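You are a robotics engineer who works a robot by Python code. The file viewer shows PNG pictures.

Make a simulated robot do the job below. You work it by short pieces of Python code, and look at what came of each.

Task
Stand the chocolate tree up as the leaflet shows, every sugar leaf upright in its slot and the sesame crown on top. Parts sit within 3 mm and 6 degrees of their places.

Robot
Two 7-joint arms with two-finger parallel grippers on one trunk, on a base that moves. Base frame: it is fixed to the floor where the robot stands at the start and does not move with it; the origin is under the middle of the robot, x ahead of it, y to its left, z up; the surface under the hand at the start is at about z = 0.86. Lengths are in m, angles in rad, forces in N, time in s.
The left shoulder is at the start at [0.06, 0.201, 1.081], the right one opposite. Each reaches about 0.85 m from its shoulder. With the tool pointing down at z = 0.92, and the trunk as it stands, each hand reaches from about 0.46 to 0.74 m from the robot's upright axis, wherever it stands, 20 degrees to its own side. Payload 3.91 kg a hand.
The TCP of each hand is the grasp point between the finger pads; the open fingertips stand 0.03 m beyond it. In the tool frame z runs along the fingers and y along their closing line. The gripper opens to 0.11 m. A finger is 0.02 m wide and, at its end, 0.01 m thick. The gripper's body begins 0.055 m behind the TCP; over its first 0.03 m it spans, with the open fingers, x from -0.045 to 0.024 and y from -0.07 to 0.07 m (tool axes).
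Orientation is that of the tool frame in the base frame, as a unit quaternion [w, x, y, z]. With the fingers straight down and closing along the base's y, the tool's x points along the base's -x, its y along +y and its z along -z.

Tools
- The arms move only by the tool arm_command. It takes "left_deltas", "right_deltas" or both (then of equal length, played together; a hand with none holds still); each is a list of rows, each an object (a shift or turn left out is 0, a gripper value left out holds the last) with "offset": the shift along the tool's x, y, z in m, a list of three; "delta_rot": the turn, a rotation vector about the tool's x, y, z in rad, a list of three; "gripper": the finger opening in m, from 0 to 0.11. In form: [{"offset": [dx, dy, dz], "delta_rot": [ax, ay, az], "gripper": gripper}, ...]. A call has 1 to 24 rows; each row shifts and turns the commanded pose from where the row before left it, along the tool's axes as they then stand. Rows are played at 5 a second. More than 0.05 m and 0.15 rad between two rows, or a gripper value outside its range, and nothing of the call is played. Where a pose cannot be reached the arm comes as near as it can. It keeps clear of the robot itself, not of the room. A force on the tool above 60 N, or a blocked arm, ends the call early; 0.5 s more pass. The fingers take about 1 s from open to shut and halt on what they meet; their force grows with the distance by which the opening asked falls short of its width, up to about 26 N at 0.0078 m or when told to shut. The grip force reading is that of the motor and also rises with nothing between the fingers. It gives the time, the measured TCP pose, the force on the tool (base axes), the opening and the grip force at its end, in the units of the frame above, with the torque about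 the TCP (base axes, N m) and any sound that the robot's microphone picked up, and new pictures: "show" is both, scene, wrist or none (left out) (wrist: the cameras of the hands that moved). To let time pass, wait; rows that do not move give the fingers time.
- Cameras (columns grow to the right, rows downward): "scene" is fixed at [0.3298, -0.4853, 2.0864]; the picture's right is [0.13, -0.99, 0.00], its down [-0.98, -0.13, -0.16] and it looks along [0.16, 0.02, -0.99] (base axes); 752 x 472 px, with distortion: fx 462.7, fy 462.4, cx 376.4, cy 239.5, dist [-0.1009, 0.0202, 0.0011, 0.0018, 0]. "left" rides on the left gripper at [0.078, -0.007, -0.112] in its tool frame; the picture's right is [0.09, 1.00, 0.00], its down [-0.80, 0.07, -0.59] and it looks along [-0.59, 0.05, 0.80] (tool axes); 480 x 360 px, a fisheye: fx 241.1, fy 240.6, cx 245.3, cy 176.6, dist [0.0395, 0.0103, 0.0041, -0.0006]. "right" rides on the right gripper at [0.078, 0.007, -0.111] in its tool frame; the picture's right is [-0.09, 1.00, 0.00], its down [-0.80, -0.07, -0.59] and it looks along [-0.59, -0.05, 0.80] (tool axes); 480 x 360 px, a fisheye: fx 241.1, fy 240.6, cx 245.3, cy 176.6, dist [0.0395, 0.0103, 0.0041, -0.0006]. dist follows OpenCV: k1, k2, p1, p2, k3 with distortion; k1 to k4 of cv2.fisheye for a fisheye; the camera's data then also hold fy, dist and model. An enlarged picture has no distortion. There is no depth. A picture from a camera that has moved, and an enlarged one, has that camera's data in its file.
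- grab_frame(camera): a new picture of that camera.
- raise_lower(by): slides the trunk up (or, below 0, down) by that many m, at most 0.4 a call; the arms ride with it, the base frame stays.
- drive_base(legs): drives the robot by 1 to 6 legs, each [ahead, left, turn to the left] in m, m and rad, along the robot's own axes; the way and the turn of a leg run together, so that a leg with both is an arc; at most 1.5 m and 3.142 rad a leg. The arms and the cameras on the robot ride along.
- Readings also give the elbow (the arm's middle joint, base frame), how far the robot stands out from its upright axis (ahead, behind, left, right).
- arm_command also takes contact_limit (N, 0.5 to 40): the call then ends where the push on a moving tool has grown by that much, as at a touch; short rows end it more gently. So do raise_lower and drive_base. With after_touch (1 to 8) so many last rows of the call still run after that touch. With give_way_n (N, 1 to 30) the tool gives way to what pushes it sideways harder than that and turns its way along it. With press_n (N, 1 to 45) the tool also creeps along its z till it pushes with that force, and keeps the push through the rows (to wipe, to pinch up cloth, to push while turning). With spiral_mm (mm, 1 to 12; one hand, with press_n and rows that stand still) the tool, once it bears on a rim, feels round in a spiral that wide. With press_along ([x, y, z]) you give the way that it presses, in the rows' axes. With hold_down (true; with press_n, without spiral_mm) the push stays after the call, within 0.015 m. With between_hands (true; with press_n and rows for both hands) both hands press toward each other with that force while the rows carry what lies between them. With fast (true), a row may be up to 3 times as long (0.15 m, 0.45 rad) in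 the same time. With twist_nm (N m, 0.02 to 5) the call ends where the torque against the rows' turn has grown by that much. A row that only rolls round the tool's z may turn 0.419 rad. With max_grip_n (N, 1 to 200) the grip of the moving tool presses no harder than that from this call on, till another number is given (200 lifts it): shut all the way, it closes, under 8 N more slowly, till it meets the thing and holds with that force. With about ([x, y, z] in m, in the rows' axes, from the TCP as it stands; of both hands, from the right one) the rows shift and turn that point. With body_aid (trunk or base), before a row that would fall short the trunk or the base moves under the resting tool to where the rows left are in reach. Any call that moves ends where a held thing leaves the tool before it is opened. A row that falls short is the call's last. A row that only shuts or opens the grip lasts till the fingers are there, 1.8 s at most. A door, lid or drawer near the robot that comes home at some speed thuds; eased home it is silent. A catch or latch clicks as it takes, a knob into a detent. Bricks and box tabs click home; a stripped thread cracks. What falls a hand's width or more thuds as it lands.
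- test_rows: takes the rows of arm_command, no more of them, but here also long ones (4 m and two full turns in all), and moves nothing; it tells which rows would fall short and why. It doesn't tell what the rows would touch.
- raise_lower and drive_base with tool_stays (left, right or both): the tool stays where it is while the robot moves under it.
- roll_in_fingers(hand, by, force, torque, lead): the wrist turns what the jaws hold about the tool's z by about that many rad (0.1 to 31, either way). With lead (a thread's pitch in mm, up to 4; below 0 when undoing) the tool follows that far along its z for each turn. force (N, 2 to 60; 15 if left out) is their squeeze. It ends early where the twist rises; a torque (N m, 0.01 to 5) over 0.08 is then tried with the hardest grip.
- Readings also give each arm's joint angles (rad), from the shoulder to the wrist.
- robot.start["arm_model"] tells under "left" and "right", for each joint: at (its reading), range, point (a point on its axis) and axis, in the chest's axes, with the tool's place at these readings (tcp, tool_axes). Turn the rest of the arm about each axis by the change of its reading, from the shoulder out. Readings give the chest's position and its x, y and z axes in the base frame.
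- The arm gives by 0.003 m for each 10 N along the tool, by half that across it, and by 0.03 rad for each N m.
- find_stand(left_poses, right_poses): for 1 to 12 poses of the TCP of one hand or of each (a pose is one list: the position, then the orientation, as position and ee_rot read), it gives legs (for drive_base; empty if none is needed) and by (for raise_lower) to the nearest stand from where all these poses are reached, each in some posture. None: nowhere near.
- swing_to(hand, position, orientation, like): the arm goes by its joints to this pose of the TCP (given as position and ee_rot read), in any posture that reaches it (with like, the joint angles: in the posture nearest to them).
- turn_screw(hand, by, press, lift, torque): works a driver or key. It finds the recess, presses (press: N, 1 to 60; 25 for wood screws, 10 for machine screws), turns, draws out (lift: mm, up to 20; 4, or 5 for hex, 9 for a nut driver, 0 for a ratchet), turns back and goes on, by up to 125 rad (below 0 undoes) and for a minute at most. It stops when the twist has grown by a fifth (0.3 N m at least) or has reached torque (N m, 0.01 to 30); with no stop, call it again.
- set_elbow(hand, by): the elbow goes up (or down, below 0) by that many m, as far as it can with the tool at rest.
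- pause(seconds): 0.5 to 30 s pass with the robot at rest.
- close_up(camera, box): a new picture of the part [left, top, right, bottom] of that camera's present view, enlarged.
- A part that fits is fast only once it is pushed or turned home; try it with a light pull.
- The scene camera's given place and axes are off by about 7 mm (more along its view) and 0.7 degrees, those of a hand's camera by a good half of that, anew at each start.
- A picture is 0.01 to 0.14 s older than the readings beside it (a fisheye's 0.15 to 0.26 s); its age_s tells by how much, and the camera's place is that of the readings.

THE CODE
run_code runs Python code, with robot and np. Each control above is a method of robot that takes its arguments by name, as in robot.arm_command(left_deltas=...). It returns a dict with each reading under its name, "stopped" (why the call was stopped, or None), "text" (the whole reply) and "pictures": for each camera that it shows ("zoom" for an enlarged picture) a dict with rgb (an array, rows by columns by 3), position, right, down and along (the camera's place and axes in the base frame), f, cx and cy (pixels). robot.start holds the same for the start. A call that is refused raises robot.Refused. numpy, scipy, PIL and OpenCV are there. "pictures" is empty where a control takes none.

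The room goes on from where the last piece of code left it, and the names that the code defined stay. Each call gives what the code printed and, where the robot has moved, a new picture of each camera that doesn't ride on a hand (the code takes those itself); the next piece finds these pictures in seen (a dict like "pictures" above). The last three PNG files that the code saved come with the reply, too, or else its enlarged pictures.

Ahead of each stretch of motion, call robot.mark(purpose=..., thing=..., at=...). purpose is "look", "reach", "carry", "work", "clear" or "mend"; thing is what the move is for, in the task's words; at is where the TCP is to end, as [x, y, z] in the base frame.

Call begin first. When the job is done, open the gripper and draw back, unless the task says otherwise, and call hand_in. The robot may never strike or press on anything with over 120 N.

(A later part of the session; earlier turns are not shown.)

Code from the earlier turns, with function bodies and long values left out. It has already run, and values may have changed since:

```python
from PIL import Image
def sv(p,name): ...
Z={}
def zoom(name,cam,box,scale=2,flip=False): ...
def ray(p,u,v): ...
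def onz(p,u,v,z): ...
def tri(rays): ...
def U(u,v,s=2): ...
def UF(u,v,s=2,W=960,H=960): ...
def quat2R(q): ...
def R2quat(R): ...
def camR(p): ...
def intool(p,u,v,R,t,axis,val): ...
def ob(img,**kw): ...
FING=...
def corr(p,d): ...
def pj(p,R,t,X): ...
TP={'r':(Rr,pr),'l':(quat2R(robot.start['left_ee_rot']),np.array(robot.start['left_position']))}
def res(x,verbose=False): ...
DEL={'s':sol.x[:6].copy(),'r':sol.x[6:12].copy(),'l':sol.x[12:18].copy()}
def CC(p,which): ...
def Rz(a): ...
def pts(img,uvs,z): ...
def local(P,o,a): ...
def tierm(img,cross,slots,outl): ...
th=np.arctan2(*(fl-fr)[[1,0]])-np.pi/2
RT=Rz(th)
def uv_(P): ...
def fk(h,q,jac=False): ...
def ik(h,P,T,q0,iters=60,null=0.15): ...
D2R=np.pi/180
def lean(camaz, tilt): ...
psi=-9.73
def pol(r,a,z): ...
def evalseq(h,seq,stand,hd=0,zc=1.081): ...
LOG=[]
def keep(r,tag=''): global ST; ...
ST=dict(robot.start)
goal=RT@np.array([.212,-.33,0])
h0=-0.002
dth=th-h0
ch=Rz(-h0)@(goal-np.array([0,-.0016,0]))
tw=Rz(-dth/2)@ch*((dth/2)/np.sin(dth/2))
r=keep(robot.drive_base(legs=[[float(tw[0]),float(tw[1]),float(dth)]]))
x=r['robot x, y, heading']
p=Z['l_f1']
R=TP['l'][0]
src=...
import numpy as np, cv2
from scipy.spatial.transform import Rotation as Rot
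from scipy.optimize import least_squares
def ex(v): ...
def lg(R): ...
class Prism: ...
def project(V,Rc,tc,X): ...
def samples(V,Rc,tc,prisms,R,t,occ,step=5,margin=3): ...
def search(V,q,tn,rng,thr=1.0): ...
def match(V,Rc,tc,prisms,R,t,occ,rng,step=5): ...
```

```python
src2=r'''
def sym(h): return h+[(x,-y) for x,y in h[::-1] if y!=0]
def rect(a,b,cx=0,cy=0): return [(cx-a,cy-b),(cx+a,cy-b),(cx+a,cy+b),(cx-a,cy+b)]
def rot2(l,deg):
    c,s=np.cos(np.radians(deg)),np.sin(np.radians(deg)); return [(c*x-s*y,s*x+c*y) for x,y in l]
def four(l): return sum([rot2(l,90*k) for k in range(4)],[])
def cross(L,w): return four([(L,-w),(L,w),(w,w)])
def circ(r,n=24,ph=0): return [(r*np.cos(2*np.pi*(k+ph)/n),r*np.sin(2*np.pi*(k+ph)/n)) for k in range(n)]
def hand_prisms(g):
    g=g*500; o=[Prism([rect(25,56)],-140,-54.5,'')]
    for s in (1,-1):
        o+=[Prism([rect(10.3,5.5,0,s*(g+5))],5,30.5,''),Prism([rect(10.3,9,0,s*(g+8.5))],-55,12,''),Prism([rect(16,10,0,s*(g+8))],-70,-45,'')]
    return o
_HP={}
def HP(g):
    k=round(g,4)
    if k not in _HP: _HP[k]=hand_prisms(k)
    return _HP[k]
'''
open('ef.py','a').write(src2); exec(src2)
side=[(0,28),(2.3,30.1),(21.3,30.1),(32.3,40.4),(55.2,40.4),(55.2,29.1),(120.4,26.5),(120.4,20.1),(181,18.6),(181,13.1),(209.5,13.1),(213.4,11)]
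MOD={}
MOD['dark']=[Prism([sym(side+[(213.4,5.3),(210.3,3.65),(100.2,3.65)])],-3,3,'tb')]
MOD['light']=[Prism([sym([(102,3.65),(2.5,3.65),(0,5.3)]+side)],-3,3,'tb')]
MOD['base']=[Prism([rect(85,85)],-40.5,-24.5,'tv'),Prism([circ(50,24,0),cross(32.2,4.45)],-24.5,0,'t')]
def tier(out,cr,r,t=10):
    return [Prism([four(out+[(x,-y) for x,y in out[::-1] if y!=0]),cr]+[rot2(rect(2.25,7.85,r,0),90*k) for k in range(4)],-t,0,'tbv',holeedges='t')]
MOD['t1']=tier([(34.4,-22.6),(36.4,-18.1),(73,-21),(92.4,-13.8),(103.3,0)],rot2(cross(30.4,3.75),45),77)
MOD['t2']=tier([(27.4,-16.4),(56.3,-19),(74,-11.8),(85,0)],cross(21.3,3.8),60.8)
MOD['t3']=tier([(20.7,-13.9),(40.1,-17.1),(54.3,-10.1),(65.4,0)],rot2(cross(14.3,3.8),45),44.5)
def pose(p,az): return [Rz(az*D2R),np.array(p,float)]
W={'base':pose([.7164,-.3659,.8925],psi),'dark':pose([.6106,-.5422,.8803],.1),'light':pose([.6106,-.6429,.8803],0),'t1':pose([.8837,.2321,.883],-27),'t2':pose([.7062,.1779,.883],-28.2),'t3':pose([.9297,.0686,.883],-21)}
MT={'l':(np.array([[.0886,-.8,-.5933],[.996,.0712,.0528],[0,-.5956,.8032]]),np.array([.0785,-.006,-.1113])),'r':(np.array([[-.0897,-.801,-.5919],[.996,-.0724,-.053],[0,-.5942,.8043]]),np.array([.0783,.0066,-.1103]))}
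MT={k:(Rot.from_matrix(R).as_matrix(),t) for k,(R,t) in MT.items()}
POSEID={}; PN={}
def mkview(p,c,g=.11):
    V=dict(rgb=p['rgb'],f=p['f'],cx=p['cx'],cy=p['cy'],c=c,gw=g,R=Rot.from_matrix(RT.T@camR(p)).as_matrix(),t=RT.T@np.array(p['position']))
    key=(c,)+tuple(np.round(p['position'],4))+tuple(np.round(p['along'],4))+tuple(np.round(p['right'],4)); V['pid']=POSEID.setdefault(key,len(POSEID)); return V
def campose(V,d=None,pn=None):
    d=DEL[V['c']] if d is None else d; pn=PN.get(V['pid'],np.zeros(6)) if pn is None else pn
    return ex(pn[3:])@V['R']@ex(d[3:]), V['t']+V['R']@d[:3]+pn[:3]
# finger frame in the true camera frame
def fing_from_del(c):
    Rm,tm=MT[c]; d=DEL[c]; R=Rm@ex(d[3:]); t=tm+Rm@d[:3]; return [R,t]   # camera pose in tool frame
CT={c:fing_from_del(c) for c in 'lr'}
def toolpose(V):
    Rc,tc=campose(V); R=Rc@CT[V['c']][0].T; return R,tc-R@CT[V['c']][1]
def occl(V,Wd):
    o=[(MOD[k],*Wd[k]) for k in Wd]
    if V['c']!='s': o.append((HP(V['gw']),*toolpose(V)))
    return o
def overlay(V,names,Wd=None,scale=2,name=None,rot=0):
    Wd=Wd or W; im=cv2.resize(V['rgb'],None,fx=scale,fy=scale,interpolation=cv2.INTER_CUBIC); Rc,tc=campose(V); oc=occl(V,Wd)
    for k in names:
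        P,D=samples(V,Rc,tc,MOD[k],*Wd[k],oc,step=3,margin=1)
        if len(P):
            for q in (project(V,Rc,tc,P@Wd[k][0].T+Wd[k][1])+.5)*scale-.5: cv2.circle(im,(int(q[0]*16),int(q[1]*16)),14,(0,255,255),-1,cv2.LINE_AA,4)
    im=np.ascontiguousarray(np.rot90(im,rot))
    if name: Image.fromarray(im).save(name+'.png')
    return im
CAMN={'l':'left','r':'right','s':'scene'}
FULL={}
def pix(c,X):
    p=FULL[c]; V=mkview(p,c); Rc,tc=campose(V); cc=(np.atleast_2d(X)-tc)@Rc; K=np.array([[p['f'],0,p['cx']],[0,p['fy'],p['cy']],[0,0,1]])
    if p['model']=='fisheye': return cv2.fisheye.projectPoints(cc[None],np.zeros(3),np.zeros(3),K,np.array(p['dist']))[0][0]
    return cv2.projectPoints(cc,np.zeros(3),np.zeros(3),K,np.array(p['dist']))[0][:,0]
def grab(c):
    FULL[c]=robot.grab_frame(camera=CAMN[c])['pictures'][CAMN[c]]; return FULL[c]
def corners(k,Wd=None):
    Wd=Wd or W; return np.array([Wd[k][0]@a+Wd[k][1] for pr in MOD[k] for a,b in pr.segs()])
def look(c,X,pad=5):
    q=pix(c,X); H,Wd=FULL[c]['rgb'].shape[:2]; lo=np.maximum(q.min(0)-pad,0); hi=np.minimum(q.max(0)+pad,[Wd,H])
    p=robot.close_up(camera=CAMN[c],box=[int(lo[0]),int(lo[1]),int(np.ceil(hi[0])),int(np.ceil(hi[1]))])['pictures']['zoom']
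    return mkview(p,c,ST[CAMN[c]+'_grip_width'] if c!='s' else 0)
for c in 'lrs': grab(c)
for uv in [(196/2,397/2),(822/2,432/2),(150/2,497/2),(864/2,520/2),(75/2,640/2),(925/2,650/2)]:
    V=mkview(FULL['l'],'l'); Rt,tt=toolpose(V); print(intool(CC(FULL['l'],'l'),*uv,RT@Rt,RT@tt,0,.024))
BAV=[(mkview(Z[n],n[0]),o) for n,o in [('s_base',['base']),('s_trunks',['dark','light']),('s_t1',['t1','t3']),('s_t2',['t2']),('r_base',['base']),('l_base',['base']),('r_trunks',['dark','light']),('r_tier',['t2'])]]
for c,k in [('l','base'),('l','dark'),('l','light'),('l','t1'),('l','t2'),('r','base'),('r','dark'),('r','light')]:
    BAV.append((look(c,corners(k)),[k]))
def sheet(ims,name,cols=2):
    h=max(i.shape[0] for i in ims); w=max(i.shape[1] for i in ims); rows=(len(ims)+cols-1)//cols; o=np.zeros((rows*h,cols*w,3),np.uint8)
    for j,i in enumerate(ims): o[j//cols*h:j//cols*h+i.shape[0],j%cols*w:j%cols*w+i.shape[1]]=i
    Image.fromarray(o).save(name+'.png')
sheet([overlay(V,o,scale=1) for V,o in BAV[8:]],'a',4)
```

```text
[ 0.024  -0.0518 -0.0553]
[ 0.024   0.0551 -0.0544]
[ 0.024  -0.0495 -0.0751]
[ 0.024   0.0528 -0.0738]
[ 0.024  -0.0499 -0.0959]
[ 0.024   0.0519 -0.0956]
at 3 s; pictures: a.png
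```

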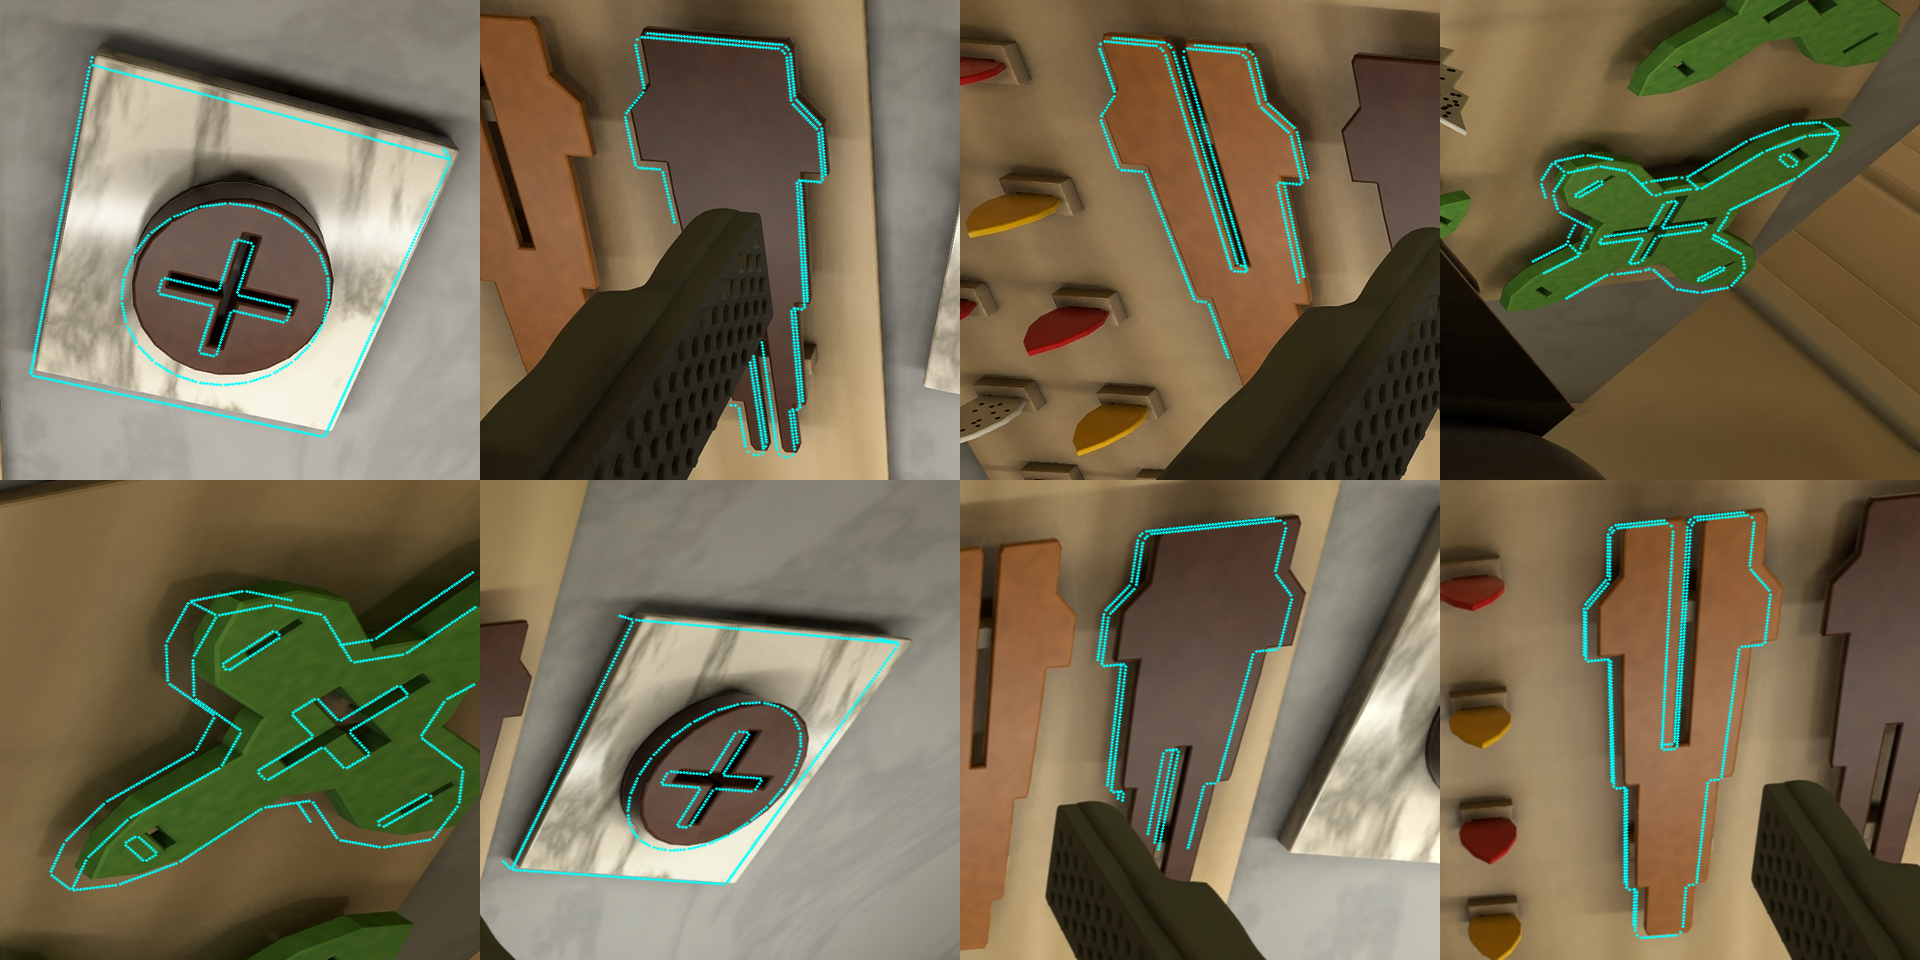

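```python
MOD['base']=[Prism([rect(85,85)],-40.5,-24.5,'tv'),Prism([circ(48,24,0),cross(32.2,4.45)],-24.5,0,'t')]
def apply(ps,x,c=np.zeros(3)):
    R,t=ps; E=ex(x[3:6]); cw=R@c+t; return [E@R,cw+E@(t-cw)+x[:3]]
def fitobj(Vs,k,Wd=None,sig=(.004,.004,.004,.01,.01,.02),rngs=(24,14,8,4,3,2),cen=None,ret=False,verbose=False,spx=1.):
    Wd=dict(Wd or W); ps0=Wd[k]; x=np.zeros(6); sig=np.array(sig)
    if cen is None: cen=np.mean([a for pr in MOD[k] for a,b in pr.segs()],0)
    for rng in rngs:
        Wd[k]=apply(ps0,x,cen); M=[]
        for V in Vs:
            Rc,tc=campose(V); M.append((V,Rc,tc)+match(V,Rc,tc,MOD[k],*Wd[k],occl(V,Wd),rng))
        N=sum(len(m[3]) for m in M); sc=max(rng/4,.5)
        def rr(x):
            R,t=apply(ps0,x,cen); return np.concatenate([((project(V,Rc,tc,P@R.T+t)-e)*n).sum(1) for V,Rc,tc,P,e,n,w in M])
        w0=np.concatenate([m[6] for m in M])*min(1,np.sqrt(60/max(N,1)))/spx
        for it in range(6):
            r0=rr(x); J=np.array([(rr(x+1e-6*np.eye(6)[i])-r0)/1e-6 for i in range(6)]).T
            w=w0/np.sqrt(1+(r0/sc)**2)/max(1,sc); A=np.vstack([J*w[:,None],np.diag(1/sig)]); x=x+np.linalg.lstsq(A,-np.r_[r0*w,x/sig],rcond=None)[0]
    r0=rr(x); sd=np.sqrt(np.diag(np.linalg.inv(A.T@A)))
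    if verbose: print(k,'n',N,'med px %.2f'%np.median(np.abs(r0)),'inl %.2f'%np.mean(np.abs(r0)<1),'d mm',(x[:3]*1e3).round(2),'deg',(x[3:]/D2R).round(2),'sd',(sd[:3]*1e3).round(2),(sd[3:]/D2R).round(2))
    return (apply(ps0,x,cen),M) if ret else apply(ps0,x,cen)
MATCH=[]
def addview(V,k,key=None,**kw):
    ps,M=fitobj([V],k,ret=True,verbose=True,**kw); MATCH.append((V,key or k)+M[0][3:]); return ps
ims=[]
for V,ks in BAV:
    Wd=dict(W)
    for k in ks: Wd[k]=addview(V,k,rngs=(30,22,14,8,4,3,2))
    ims.append(overlay(V,ks,Wd,scale=1))
sheet(ims[:4],'a',2); sheet(ims[4:],'b',4)
```

```text
base n 403 med px 0.23 inl 0.89 d mm [-0.92 -0.03  3.11] deg [ 0.11 -0.01  0.06] sd [0.32 0.16 1.39] [0.34 0.32 0.11]
dark n 349 med px 0.57 inl 0.78 d mm [ 0.04 -0.12  1.23] deg [ 0.11 -0.03 -0.01] sd [0.62 0.33 2.8 ] [0.55 0.52 0.13]
light n 332 med px 0.56 inl 0.83 d mm [ 0.07 -0.26  0.79] deg [ 0.09 -0.07 -0.04] sd [0.62 0.52 2.65] [0.54 0.49 0.15]
t1 n 459 med px 0.48 inl 0.81 d mm [ 0.09  0.47 -0.51] deg [ 0.08 -0.13  0.05] sd [0.87 1.2  2.27] [0.3  0.25 0.12]
t3 n 263 med px 0.40 inl 0.83 d mm [ 0.26  0.09 -0.88] deg [ 0.01 -0.34 -0.03] sd [1.1  1.02 2.6 ] [0.41 0.37 0.19]
t2 n 355 med px 0.58 inl 0.79 d mm [-0.33  0.11  0.43] deg [ 0.09 -0.02 -0.06] sd [0.59 1.19 2.46] [0.37 0.36 0.15]
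base n 373 med px 0.23 inl 0.81 d mm [-1.35  0.1   1.55] deg [-0.14  0.02 -0.02] sd [0.44 0.17 0.65] [0.23 0.17 0.14]
base n 258 med px 0.20 inl 0.86 d mm [-1.32  1.48  1.25] deg [-0.21  0.15  0.03] sd [0.89 0.86 0.93] [0.18 0.14 0.18]
dark n 99 med px 0.25 inl 0.93 d mm [ 2.16 -2.43 -2.16] deg [ 0.14  0.   -0.18] sd [1.04 1.06 1.91] [0.43 0.47 0.31]
light n 262 med px 0.61 inl 0.73 d mm [ 0.52 -0.86  0.41] deg [-0.33  0.14 -0.18] sd [1.15 1.32 1.77] [0.41 0.34 0.29]
t2 n 157 med px 0.41 inl 0.85 d mm [-0.13 -0.18  0.33] deg [0.01 0.04 0.03] sd [1.08 1.89 1.53] [0.26 0.26 0.22]
base n 408 med px 0.25 inl 0.87 d mm [-4.65  2.86  1.07] deg [-0.06  0.1   0.19] sd [0.24 0.16 0.57] [0.24 0.22 0.12]
dark n 315 med px 0.35 inl 0.90 d mm [-1.29  1.25 -2.84] deg [ 0.11 -0.21  0.14] sd [0.44 0.39 1.15] [0.45 0.36 0.15]
light n 329 med px 0.82 inl 0.65 d mm [-2.42  2.19  0.19] deg [-0.42 -0.01  0.05] sd [0.55 1.08 1.73] [0.44 0.43 0.29]
t1 n 258 med px 0.38 inl 0.89 d mm [-5.82  3.14 -0.2 ] deg [-0.09  0.02  0.09] sd [1.22 2.18 1.29] [0.19 0.16 0.18]
t2 n 420 med px 0.71 inl 0.72 d mm [-5.47  3.59 -0.17] deg [0.04 0.11 0.23] sd [0.58 1.65 1.08] [0.16 0.17 0.13]
base n 328 med px 0.22 inl 0.83 d mm [-2.13  4.03  2.49] deg [ 0.07  0.05 -0.02] sd [0.32 0.73 0.85] [0.16 0.23 0.16]
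dark n 281 med px 0.33 inl 0.87 d mm [ 0.04  7.03 -1.91] deg [-0.06  0.09 -0.25] sd [0.42 0.82 1.68] [0.45 0.44 0.23]
light n 407 med px 0.38 inl 0.82 d mm [-0.63  5.93 -0.39] deg [-0.03  0.14 -0.1 ] sd [0.4  0.31 1.28] [0.5  0.39 0.13]
at 3 s; pictures: a.png, b.png
```

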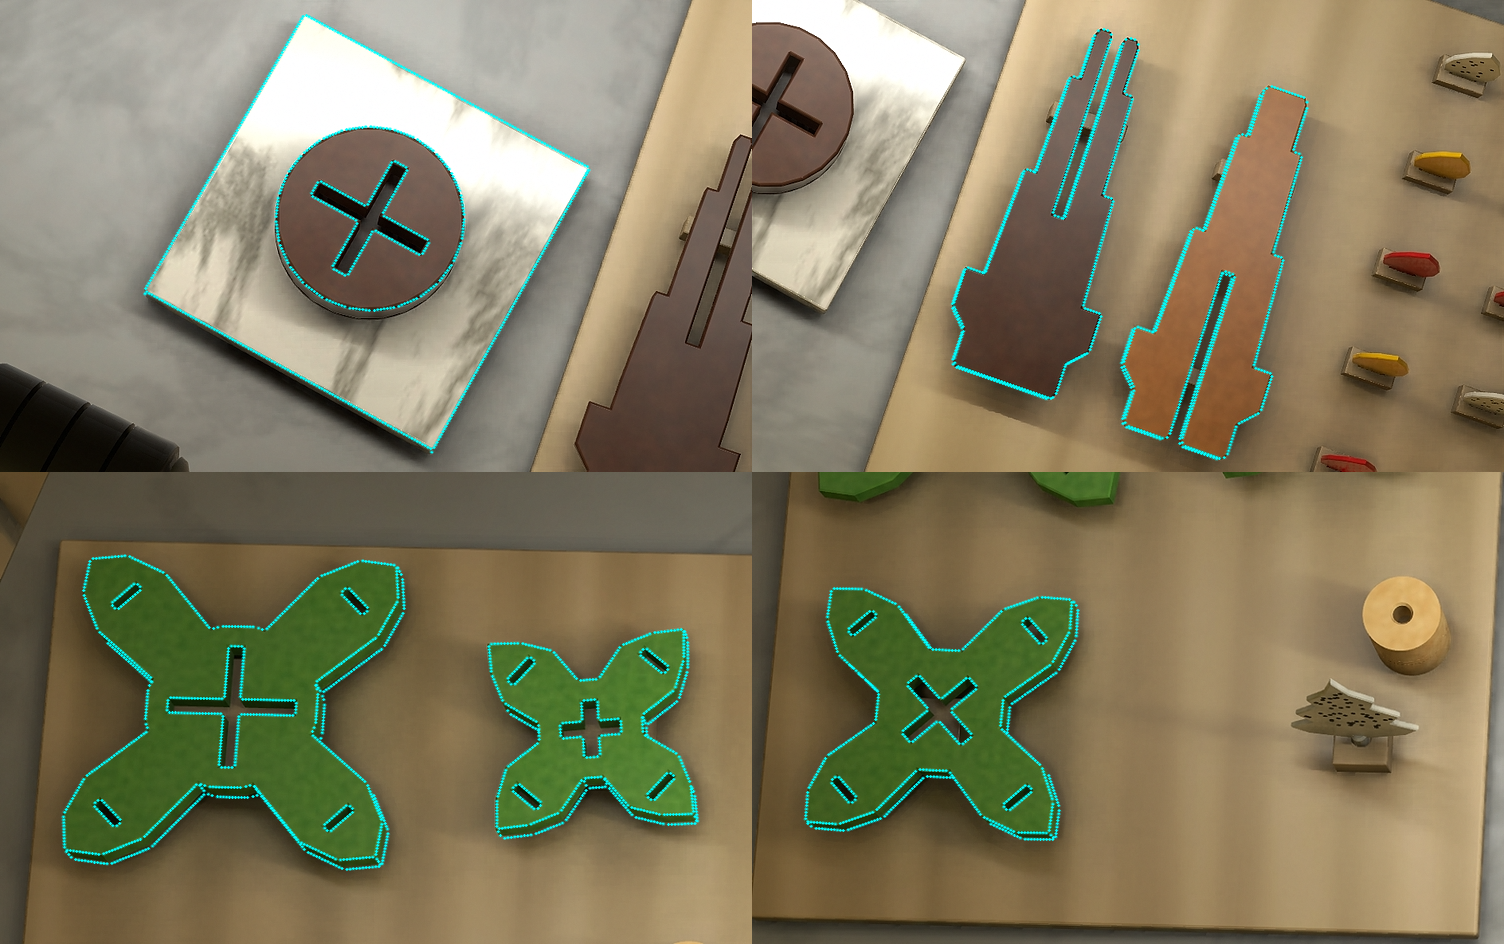

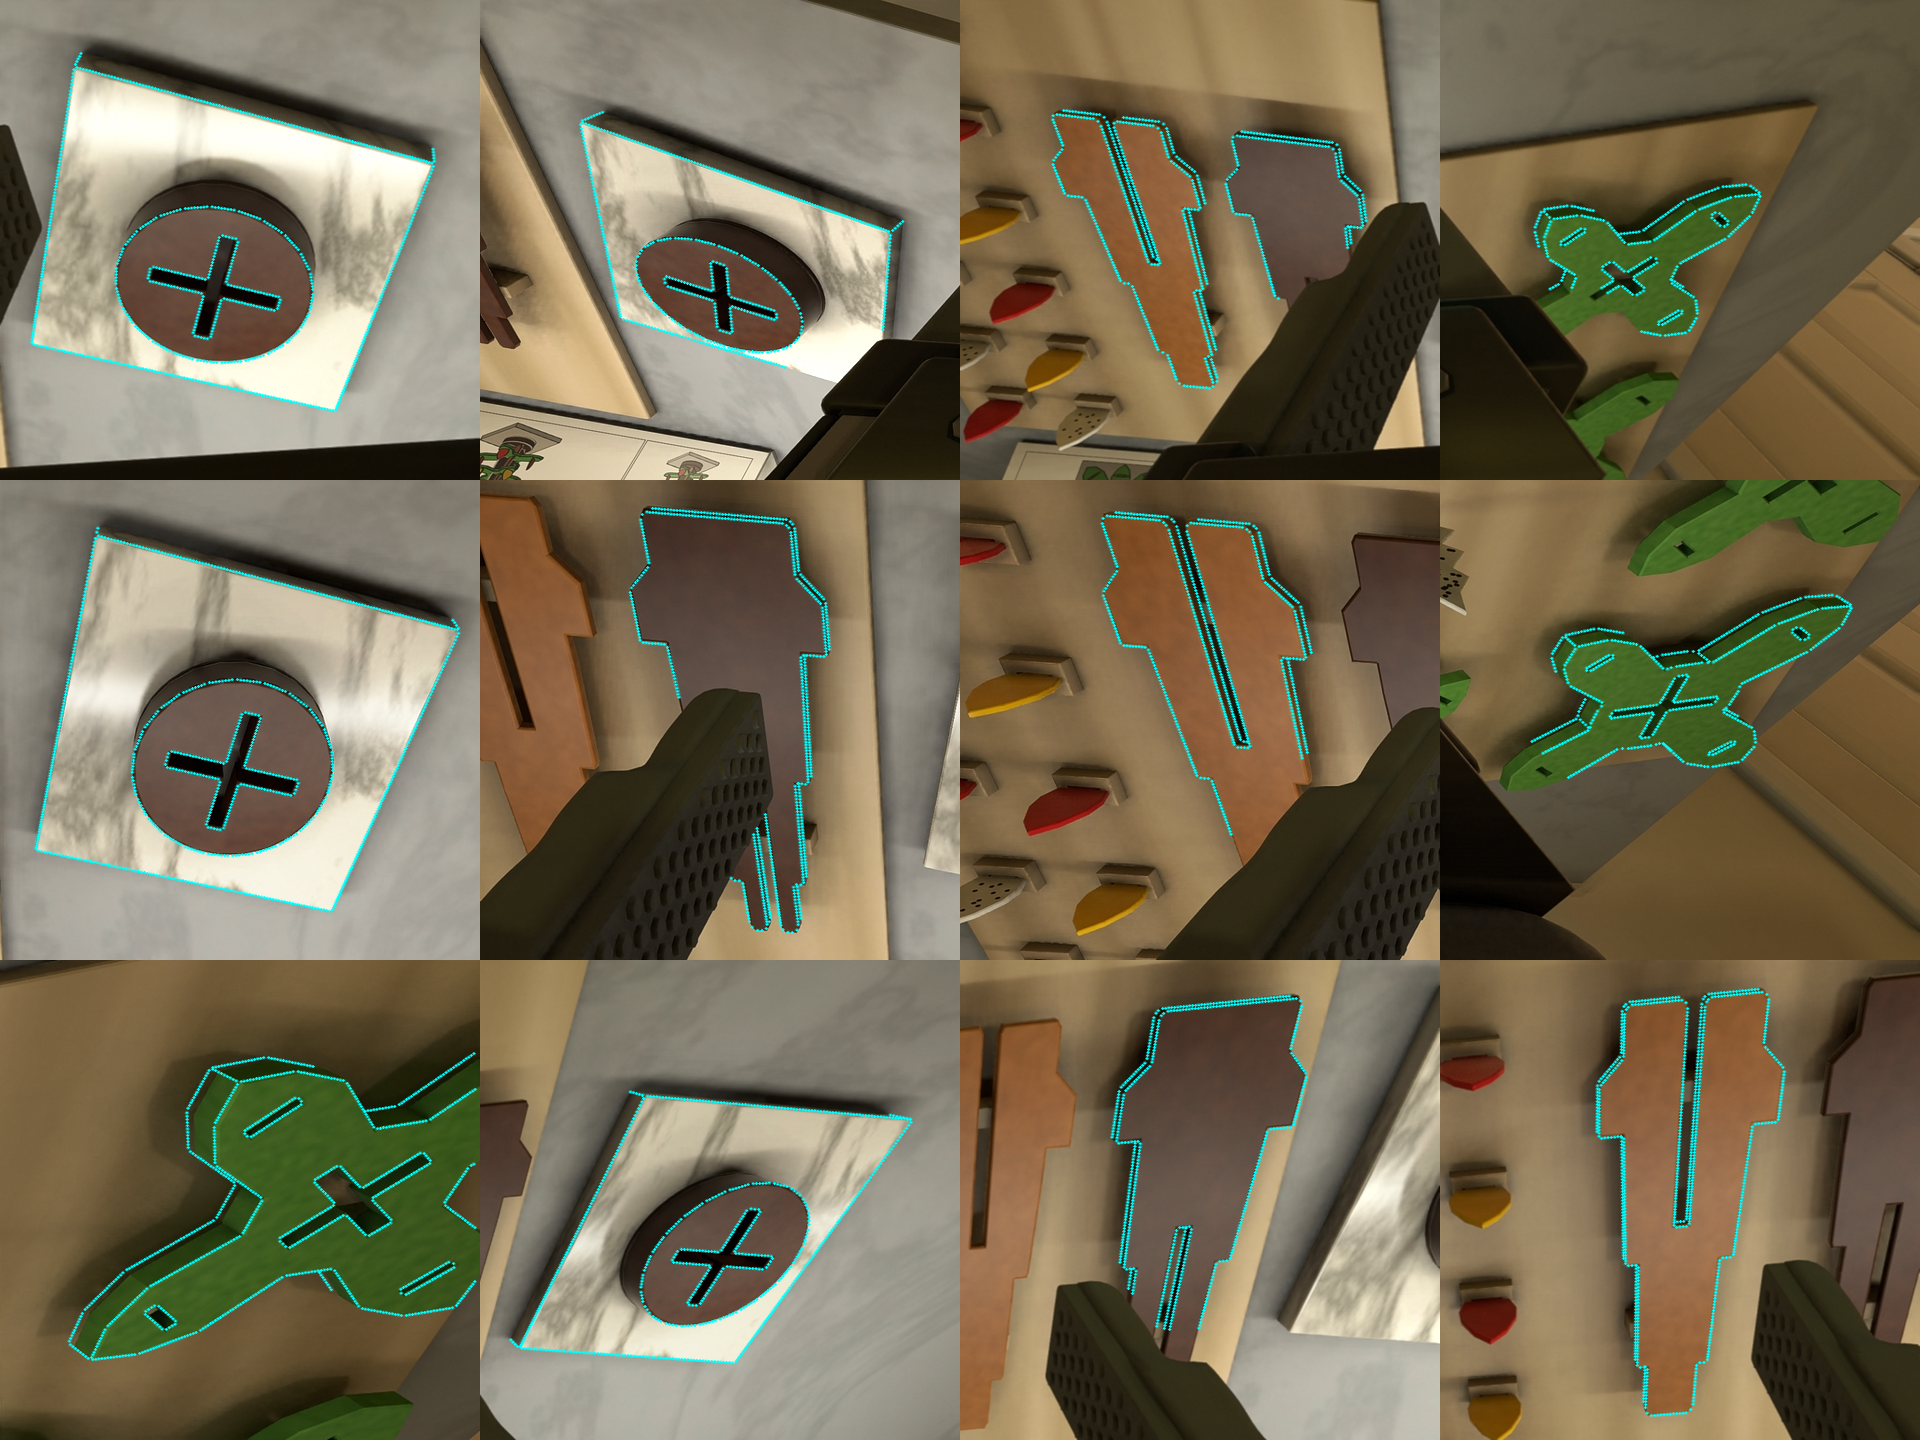

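```python
FV=[(mkview(Z[i],i[0]),np.array(U(*uv)),np.array(P)) for i,uv,P in FING]
def finger_pnp(c):
    Rm,tm=MT[c]; d0=DEL[c]
    def rr(d):
        R=Rm@ex(d[3:]); t=tm+Rm@d[:3]
        return np.r_[np.concatenate([(project(V,R,t,P[None])[0]-uv)/1.0 for V,uv,P in FV if V['c']==c]),(d[3:]-d0[3:])/.0007,(d[:3]-d0[:3])/.002]
    s=least_squares(rr,d0,x_scale=.001); d=s.x; print(c,'finger-vs-BA',((d-d0)*1e3).round(2),rr(d)[:8].round(1)); CT[c]=[Rm@ex(d[3:]),tm+Rm@d[:3]]
SCL={}
def ba(WB,ps=.0006,pr=.0015,fing=True,verbose=True):
    keys=sorted({m[1] for m in MATCH}); pids=sorted({m[0]['pid'] for m in MATCH if m[0]['c']!='s'})
    n0=18;n1=n0+5*len(keys); N=n1+6*len(pids); x=np.zeros(N); x[:18]=np.r_[DEL['s'],DEL['r'],DEL['l']]; ci={'s':0,'r':6,'l':12}
    for j,p in enumerate(pids): x[n1+6*j:n1+6*j+6]=PN.get(p,np.zeros(6))
    def one(m,y):
        V,k,P,e,n,w=m; Rc,tc=campose(V,y[:6],y[11:17] if len(y)>11 else np.zeros(6)); R,t=WB[k]
        return ((project(V,Rc,tc,(P*(1+y[10]))@(ex([0,0,y[9]])@R).T+t+y[6:9])-e)*n).sum(1)
    for it in range(7):
        H=np.zeros((N,N)); g=np.zeros(N); meds=[]
        def add(idx,J,r): H[np.ix_(idx,idx)]+=J.T@J; g[idx]+=J.T@r
        for m in MATCH:
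            V=m[0]; j=keys.index(m[1]); idx=list(range(ci[V['c']],ci[V['c']]+6))+list(range(n0+5*j,n0+5*j+5))
            if V['c']!='s': j=pids.index(V['pid']); idx+=list(range(n1+6*j,n1+6*j+6))
            y=x[idx]; r=one(m,y); J=np.array([(one(m,y+1e-6*d)-r)/1e-6 for d in np.eye(len(y))]).T
            sc=[20,8,3,1.5,1,1,1][it]; w=m[5]/np.sqrt(1+(r/sc)**2)*min(1,np.sqrt(50/len(r))); add(idx,J*w[:,None],r*w); meds.append(np.median(np.abs(r)))
        sg=np.r_[[.006]*3,[.009]*3,([.003]*3+[.005]*3)*2,[1,1,1,1,.004]*len(keys),([ps]*3+[pr]*3)*len(pids)]
        H+=np.diag(1/sg**2); g+=x/sg**2
        if fing:
            for V,uv,P in FV:
                Rm,tm=MT[V['c']]; idx=list(range(ci[V['c']],ci[V['c']]+6)); f=lambda d:(project(V,Rm@ex(d[3:]),tm+Rm@d[:3],P[None])[0]-uv)/12
                r=f(x[idx]); add(idx,np.array([(f(x[idx]+1e-6*d)-r)/1e-6 for d in np.eye(6)]).T,r)
        x=x-np.linalg.solve(H,g)
    sd=np.sqrt(np.diag(np.linalg.inv(H)))
    for c in 'srl':
        DEL[c]=x[ci[c]:ci[c]+6].copy()
        if verbose: print(c,(DEL[c]*1e3).round(1),'sd',(sd[ci[c]:ci[c]+6]*1e3).round(1))
    for j,p in enumerate(pids):
        PN[p]=x[n1+6*j:n1+6*j+6].copy()
        if verbose: print('pose',p,(PN[p]*1e3).round(1))
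    for j,k in enumerate(keys):
        y=x[n0+5*j:n0+5*j+5]; WB[k]=[ex([0,0,y[3]])@WB[k][0],WB[k][1]+y[:3]]; SCL[k]=y[4]
        if verbose: print(k,WB[k][1],(lg(WB[k][0])/D2R).round(2),'scale %.4f'%y[4],'sd',(sd[n0+5*j:n0+5*j+5]*1e3).round(1))
    print('med',np.round(meds,1))
WB={k:[v[0].copy(),v[1].copy()] for k,v in W.items()}
ba(WB); 
for c in 'lr': finger_pnp(c)
```

```text
s [  3.1   4.7  -2.9 -15.1 -11.7   8.1] sd [2.5 2.8 1.7 2.2 2.  1.7]
r [-0.1 -2.3 -4.2 -4.2  0.6 -1.9] sd [0.7 0.8 1.4 1.7 1.6 1.7]
l [-3.7  1.   7.1 -0.9 -4.7  0.7] sd [0.7 0.8 1.4 1.6 1.5 1.7]
pose 0 [ 0.7 -0.  -0.  -0.2 -0.7 -0.1]
pose 2 [-0.4  0.9 -0.1  1.9  0.7  0.5]
pose 3 [-0.3  0.1 -0.1  0.   0.4 -0.1]
pose 4 [ 0.  -0.9  0.2 -2.  -0.6 -0.3]
base [ 0.7146 -0.3634  0.8952] [ 0.    0.   -9.64] scale -0.0012 sd [1.1 0.8 1.5 2.  1.4]
dark [ 0.6101 -0.5392  0.8843] [0.   0.   0.09] scale -0.0111 sd [1.  0.8 1.5 2.  1.9]
light [ 0.61   -0.6393  0.8837] [ 0.    0.   -0.02] scale -0.0048 sd [1.1 0.8 1.5 2.  1.9]
t1 [0.8803 0.2321 0.8869] [  0.    0.  -26.9] scale -0.0039 sd [1.7 1.6 1.8 2.3 2.4]
t2 [0.7035 0.1779 0.887 ] [  0.     0.   -28.08] scale -0.0038 sd [1.5 1.4 1.7 2.1 2.2]
t3 [0.9292 0.0717 0.8796] [  0.     0.   -20.84] scale -0.0000 sd [2.7 2.5 6.2 3.2 4. ]
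med [0.3 0.7 0.6 0.5 0.5 0.6 0.3 0.2 0.3 0.7 0.5 0.4 0.4 0.9 0.4 0.7 0.3 0.5 0.4]
l finger-vs-BA [-0.52 -0.57 -0.3   0.02  0.01 -0.33] [ 0.2  0.1 -0.3  0.9  0.4 -0.5 -0.5 -0.6]
r finger-vs-BA [-0.11  0.02 -0.14  0.03 -0.01  0.19] [-0.3  0.1  0.3 -0.8  0.   0.2  0.1  0.4]
at 3 s; pictures: none, as the robot has not moved
```

```python
from scipy.interpolate import PchipInterpolator
for k in W: W[k]=[WB[k][0].copy(),WB[k][1].copy()]
W['t3'][1]=np.array([.9265,.0707,.887])
def reading(c):
    h=CAMN[c]; return [RT.T@quat2R(ST[h+'_ee_rot']),RT.T@np.array(ST[h+'_position'])]
def camtool(c):
    V=mkview(grab(c),c); R=V['R']@MT[c][0].T; return [R,V['t']-R@MT[c][1]]
def truetool(c): return list(toolpose(mkview(grab(c),c)))
def diff(a,b): return np.r_[(a[1]-b[1])*1e3,lg(a[0]@b[0].T)/D2R].round(2)
def at(R,G,gz=.02,gx=0): return [R,np.array(G,float)-R@np.array([gx,0,gz])]
def back(ps,d): return [ps[0],ps[1]-ps[0][:,2]*d]
def up(ps,d): return [ps[0],ps[1]+np.array([0,0,d])]
def curve(wps,v=.04,w=.12):
    L=[0]; 
    for a,b in zip(wps,wps[1:]): L.append(L[-1]+max(np.hypot(np.linalg.norm(b[1]-a[1])/v,.8*np.linalg.norm(lg(b[0]@a[0].T))/w),1e-3))
    Q=[Rot.from_matrix(p[0]).as_quat() for p in wps]
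    for i in range(1,len(Q)):
        if Q[i]@Q[i-1]<0: Q[i]=-Q[i]
    fp=PchipInterpolator(L,[p[1] for p in wps]); fq=PchipInterpolator(L,Q)
    return (lambda s:[Rot.from_quat(fq(s*L[-1])).as_matrix(),fp(s*L[-1])]),L[-1]
def ease(n):
    r=max(1,min(3,n//3)); wv=np.array([min(1,(i+.7)/(r+.3),(n-i-.4)/(r+.8)) for i in range(n)]); return np.cumsum(wv)/wv.sum()
def mkrows(start,poses,grips=None):
    rows=[]; R,t=start
    for i,(R2,t2) in enumerate(poses):
        row={'offset':[float(x) for x in R.T@(t2-t)],'delta_rot':[float(x) for x in lg(R.T@R2)]}
        if grips is not None: row['gripper']=float(grips[i])
        rows.append(row); R,t=R2,t2
    return rows
def rowsok(rows,v=.049,w=.148): return all(np.linalg.norm(r['offset'])<=v and np.linalg.norm(r['delta_rot'])<=w for r in rows)
CMD={c:camtool(c) for c in 'lr'}; GR={'l':.11,'r':.11}
def plan(spec,n=None,v=.049,w=.148):
    # spec: hand -> (waypoints, final grip or None[, (from,to) fraction of the way for the grip change])
    F={c:curve([CMD[c]]+s[0]) for c,s in spec.items()}; n=n or 1
    while True:
        out={}
        for c,s in spec.items():
            e=ease(n); ps=[F[c][0](x) for x in e]; g=None
            if len(s)>1 and s[1] is not None:
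                a,b=s[2] if len(s)>2 else (0,.6); g=np.where(e>=b,s[1],GR[c]+(s[1]-GR[c])*np.clip((e-a)/(b-a),0,1))
                if abs(s[1]-GR[c])<.03: g=np.where(e>=a,s[1],GR[c])
            out[c]=(mkrows(CMD[c],ps,g),ps,g)
        if all(rowsok(o[0],v,w) for o in out.values()): return out
        n+=1
def test(pl):
    r=robot.test_rows(**{CAMN[c]+'_deltas':o[0][:24] for c,o in pl.items()}); print(len(next(iter(pl.values()))[0]),'rows:',r['text']); return r
def play(pl,quiet=False,**kw):
    n=len(next(iter(pl.values()))[0]); k=int(np.ceil(n/24)); m=int(np.ceil(n/k))
    for i in range(0,n,m):
        r=keep(robot.arm_command(**{CAMN[c]+'_deltas':o[0][i:i+m] for c,o in pl.items()},**kw))
        if r['stopped']: break
    for c,o in pl.items():
        h=CAMN[c]; ct=camtool(c)
        if r['stopped']: CMD[c]=ct
        else:
            CMD[c]=o[1][-1]
        if o[2] is not None: GR[c]=float(o[2][-1])
        print(h,'t',r['time_s'],'pos',ct[1],'err',diff(ct,o[1][-1]),'rd',diff(reading(c),ct)[:3],'F',r[h+'_ft_force'],'M',r[h+'_moment'],'g',r[h+'_grip_width'],r[h+'_grasp_force'],'q',r[h+'_joint angles'],'chest z',r['chest position'][2])
    extra=[l for l in r['text'].split('\n') if not l.startswith(('time_s','left_','right_','trunk travel','robot x','stands out','chest'))]
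    if r['stopped'] or extra: print('STOP',r['stopped'],extra)
    return r
def mark(p,thing,ps): robot.mark(purpose=p,thing=thing,at=[float(x) for x in RT@ps[1]])
def trunk_grasp(k,s):
    R,t=W[k]; az=lg(R)[2]/D2R; return at(lean(180+az,-25),t+R@np.array([s,0,0]),.018)
gd=trunk_grasp('dark',.098)
lw=at(lean(-20,-40),[.80,.16,1.0])
pl=plan({'r':([up(back(gd,.08),.06),back(gd,.055)],.078),'l':([at(lean(-100,-10),[.64,-.10,1.12]),lw],.10)})
test(pl)
for c in 'lr': print(diff(reading(c),CMD[c]),diff(truetool(c),CMD[c]))
```

```text
26 rows: every row is in reach
[ 1.17 -0.77 -0.3   0.07 -0.02 -0.03] [ 1.42  0.52  0.13  0.   -0.04 -0.02]
[-0.11  0.    0.2  -0.16  0.   -0.04] [ 0.15 -1.09  0.12 -0.12 -0.04 -0.01]
at 3 s; pictures: scene
```

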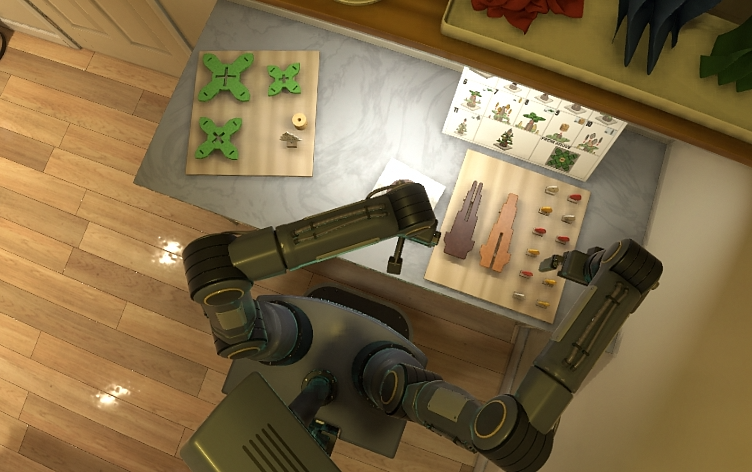

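```python
lw=at(lean(-35,-35),[.78,.15,1.02])
pl=plan({'r':([up(back(gd,.08),.06),back(gd,.055)],.078),'l':([at(lean(-110,-12),[.65,-.10,1.11]),lw],.10)})
print(len(pl['r'][0]))
mark('reach','dark trunk',gd)
r=play(pl)
Vd=look('r',corners('dark'))
ps=fitobj([Vd],'dark',verbose=True); overlay(Vd,['dark'],{**W,'dark':ps},name='a')
Image.fromarray(FULL['r']['rgb']).resize((960,720)).save('b.png');Image.fromarray(FULL['l']['rgb']).resize((960,720)).save('c.png')
```

```text
24
right t 8.9 pos [ 0.739  -0.5397  0.9501] err [ 0.02 -0.72 -0.32 -0.22 -0.32  0.08] rd [ 0.01  0.92 -1.31] F [0.2, 0.1, -0.4] M [0.0, 0.02, -0.01] g 0.0781 0.1 q [-0.126, 0.96, -0.211, 1.091, -0.168, 1.539, 0.08] chest z 1.0808
left t 8.9 pos [0.7728 0.16   1.0371] err [ 2.24  3.39  0.73 -0.12 -0.02  0.08] rd [ 0.71 -2.08  0.49] F [-0.7, 0.4, 0.5] M [-0.02, 0.01, -0.04] g 0.1002 0.0 q [0.33, 0.627, -0.529, 1.129, 0.705, 1.155, 1.534] chest z 1.0808
STOP None ["left joints allow a turn about the tool's z of: [5.236, -1.571]", "right joints allow a turn about the tool's z of: [3.491, -3.491]"]
dark n 289 med px 0.41 inl 0.86 d mm [-2.93 -0.9   0.19] deg [-0.08  0.07  0.17] sd [0.4  0.1  0.85] [0.48 0.47 0.1 ]
at 9 s; pictures: scene, a.png, b.png, c.png
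```

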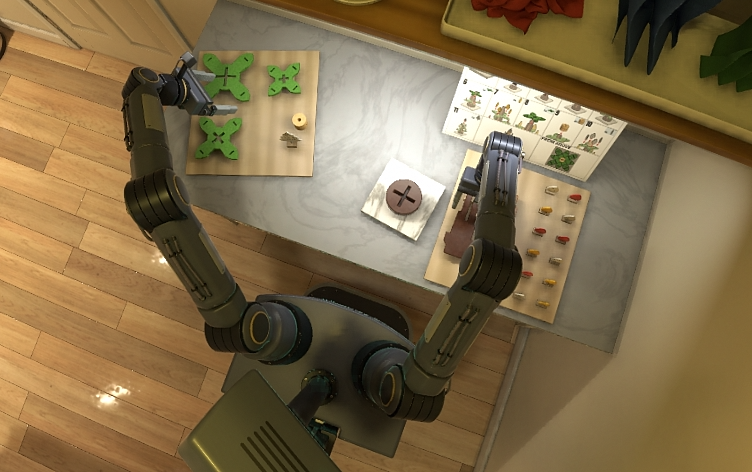

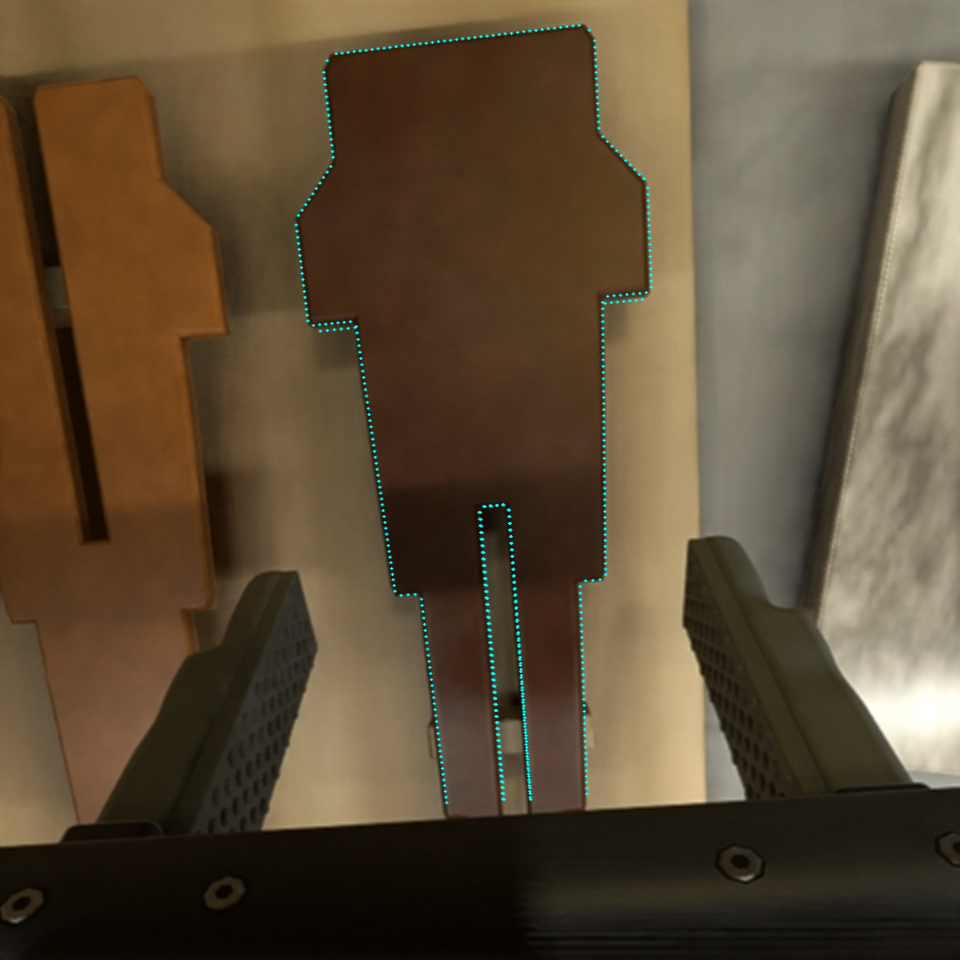

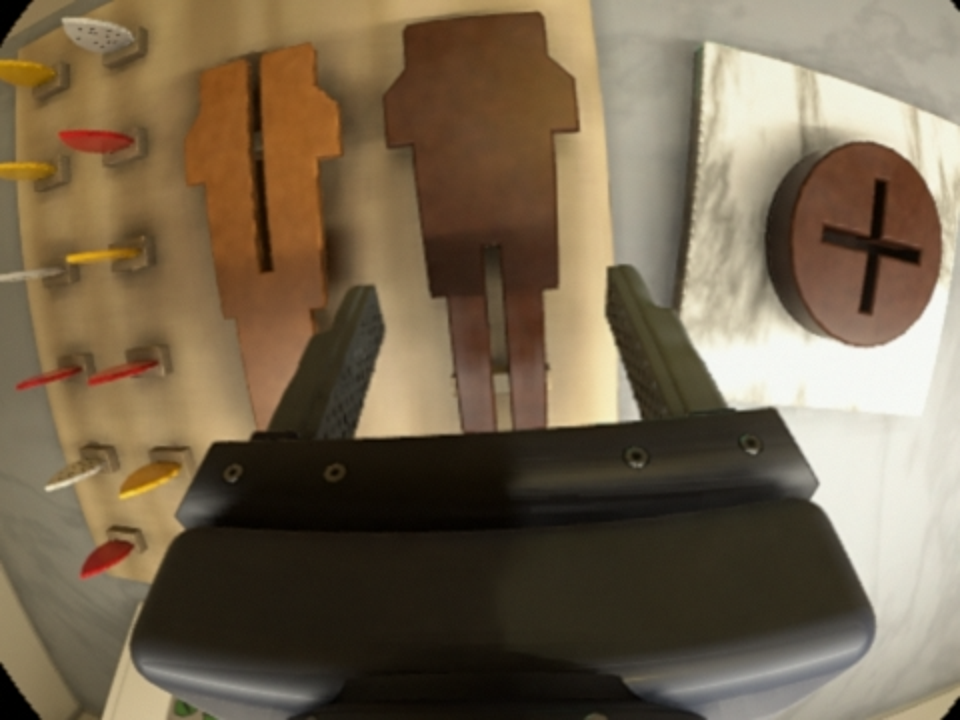

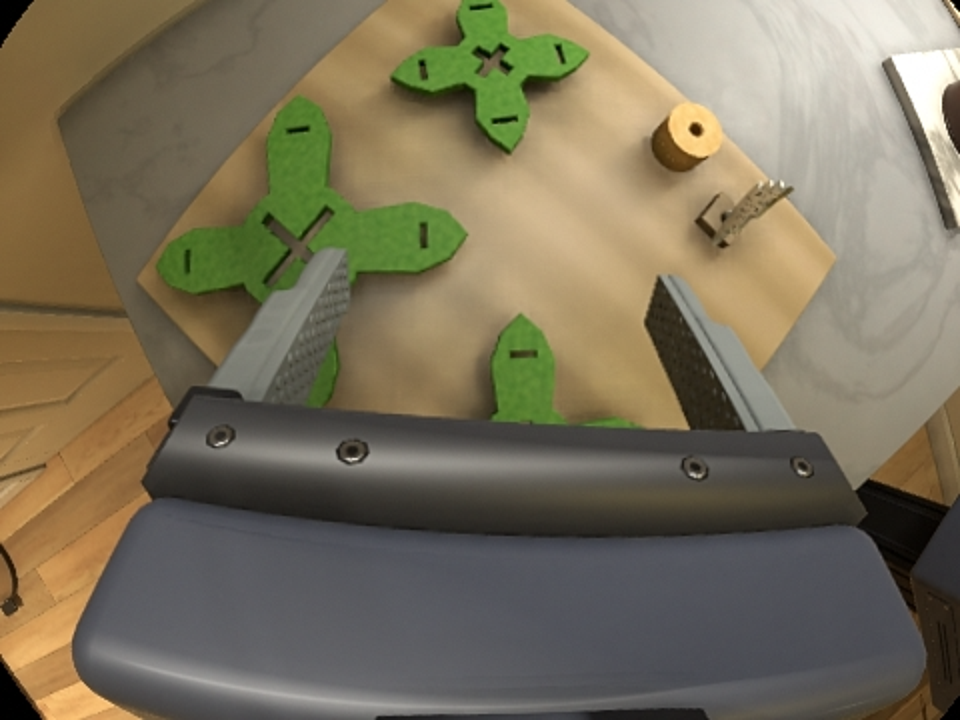

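```python
print(ST['robot x, y, heading'],ST['chest position'],ST['chest axes'])
ims=[]
for c,k in [('r','dark'),('r','light'),('r','base'),('l','t1'),('l','t3'),('s','base')]:
    V=look(c,corners(k)); Wd=dict(W); Wd[k]=addview(V,k,rngs=(24,14,8,4,3,2)); ims.append(overlay(V,[k],Wd,scale=1))
sheet(ims[:5],'a',3)
ba(WB,ps=.001,pr=.002)
for c in 'lr': finger_pnp(c)
V=look('r',np.array([W['base'][1]+[x,y,0] for x in (-.035,.035) for y in (-.035,.035)])); overlay(V,[],name='b')
```

```text
[0.1323, -0.3647, -0.223] [0.1368, -0.3641, 1.0808] [[0.9754, -0.2203, -0.0025], [0.2203, 0.9754, -0.0007], [0.0025, 0.0001, 1.0]]
dark n 290 med px 0.41 inl 0.87 d mm [-3.   -0.9   0.09] deg [-0.08  0.06  0.17] sd [0.41 0.1  0.85] [0.48 0.47 0.1 ]
light n 303 med px 0.45 inl 0.74 d mm [-2.86 -1.75  1.43] deg [-0.04 -0.31  0.04] sd [0.46 0.51 0.91] [0.43 0.41 0.27]
base n 393 med px 0.26 inl 0.77 d mm [-2.4  -1.35  2.25] deg [ 0.2  -0.19 -0.17] sd [0.16 0.26 0.34] [0.16 0.15 0.14]
t1 n 317 med px 0.40 inl 0.89 d mm [-2.24 -3.88  0.71] deg [ 0.07 -0.17 -0.19] sd [0.28 0.18 0.75] [0.35 0.36 0.12]
t3 n 443 med px 0.44 inl 0.79 d mm [-3.61 -5.44  2.44] deg [ 0.12 -0.15 -0.1 ] sd [0.32 0.24 0.6 ] [0.23 0.3  0.12]
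base n 388 med px 0.24 inl 0.91 d mm [ 0.45 -0.12 -1.56] deg [0.18 0.05 0.05] sd [0.34 0.16 1.45] [0.35 0.33 0.12]
s [  0.9   5.   -4.  -15.5  -9.5   7.8] sd [2.3 2.6 1.8 2.  1.8 1.5]
r [-0.5 -1.6 -4.9 -3.2  0.9 -1.6] sd [0.7 0.8 1.3 1.6 1.5 1.7]
l [-4.6  0.7  5.5 -1.5 -4.2 -0.6] sd [0.6 0.7 1.3 1.6 1.6 1.7]
pose 0 [ 1.  -0.1  0.5  0.3 -0.3 -1.1]
pose 2 [-1.2  0.7  0.8  1.2 -0.   0.2]
pose 3 [-0.7 -0.   0.  -0.4  0.4 -0.5]
pose 4 [-0.5 -1.6  0.8 -1.9 -0.8  0.2]
pose 5 [ 0.9  0.4 -1.4  0.4  0.2 -0.4]
pose 6 [ 0.6  0.6 -0.8  0.4  0.5  1.4]
base [ 0.7136 -0.3643  0.8972] [ 0.    0.   -9.63] scale -0.0017 sd [0.8 0.7 1.3 1.7 1.3]
dark [ 0.6093 -0.54    0.8861] [0.   0.   0.14] scale -0.0114 sd [0.8 0.7 1.3 1.7 1.8]
light [ 0.6091 -0.64    0.8856] [ 0.    0.   -0.04] scale -0.0055 sd [0.9 0.8 1.4 1.8 1.8]
t1 [0.8784 0.2296 0.8898] [  0.     0.   -26.91] scale -0.0056 sd [1.1 1.  1.4 1.9 2. ]
t2 [0.7021 0.1757 0.8896] [  0.     0.   -28.06] scale -0.0059 sd [0.9 0.9 1.4 2.  1.8]
t3 [0.9242 0.067  0.89  ] [  0.     0.   -20.82] scale -0.0020 sd [1.  0.9 1.5 2.2 2. ]
med [0.3 0.7 0.6 0.5 0.5 0.6 0.3 0.2 0.3 0.7 0.5 0.3 0.4 0.9 0.4 0.7 0.3 0.5 0.5 0.5 0.6 0.6 0.5 0.5 0.3]
l finger-vs-BA [ 0.29 -0.39  1.26  0.01 -0.02 -0.07] [ 0.4 -0.2 -0.3  0.5  0.4 -0.1 -0.6 -0.3]
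r finger-vs-BA [ 0.18 -0.53  0.52  0.03  0.01  0.12] [-0.3  0.2  0.3 -0.6 -0.   0.1  0.1  0.3]
at 9 s; pictures: a.png, b.png
```

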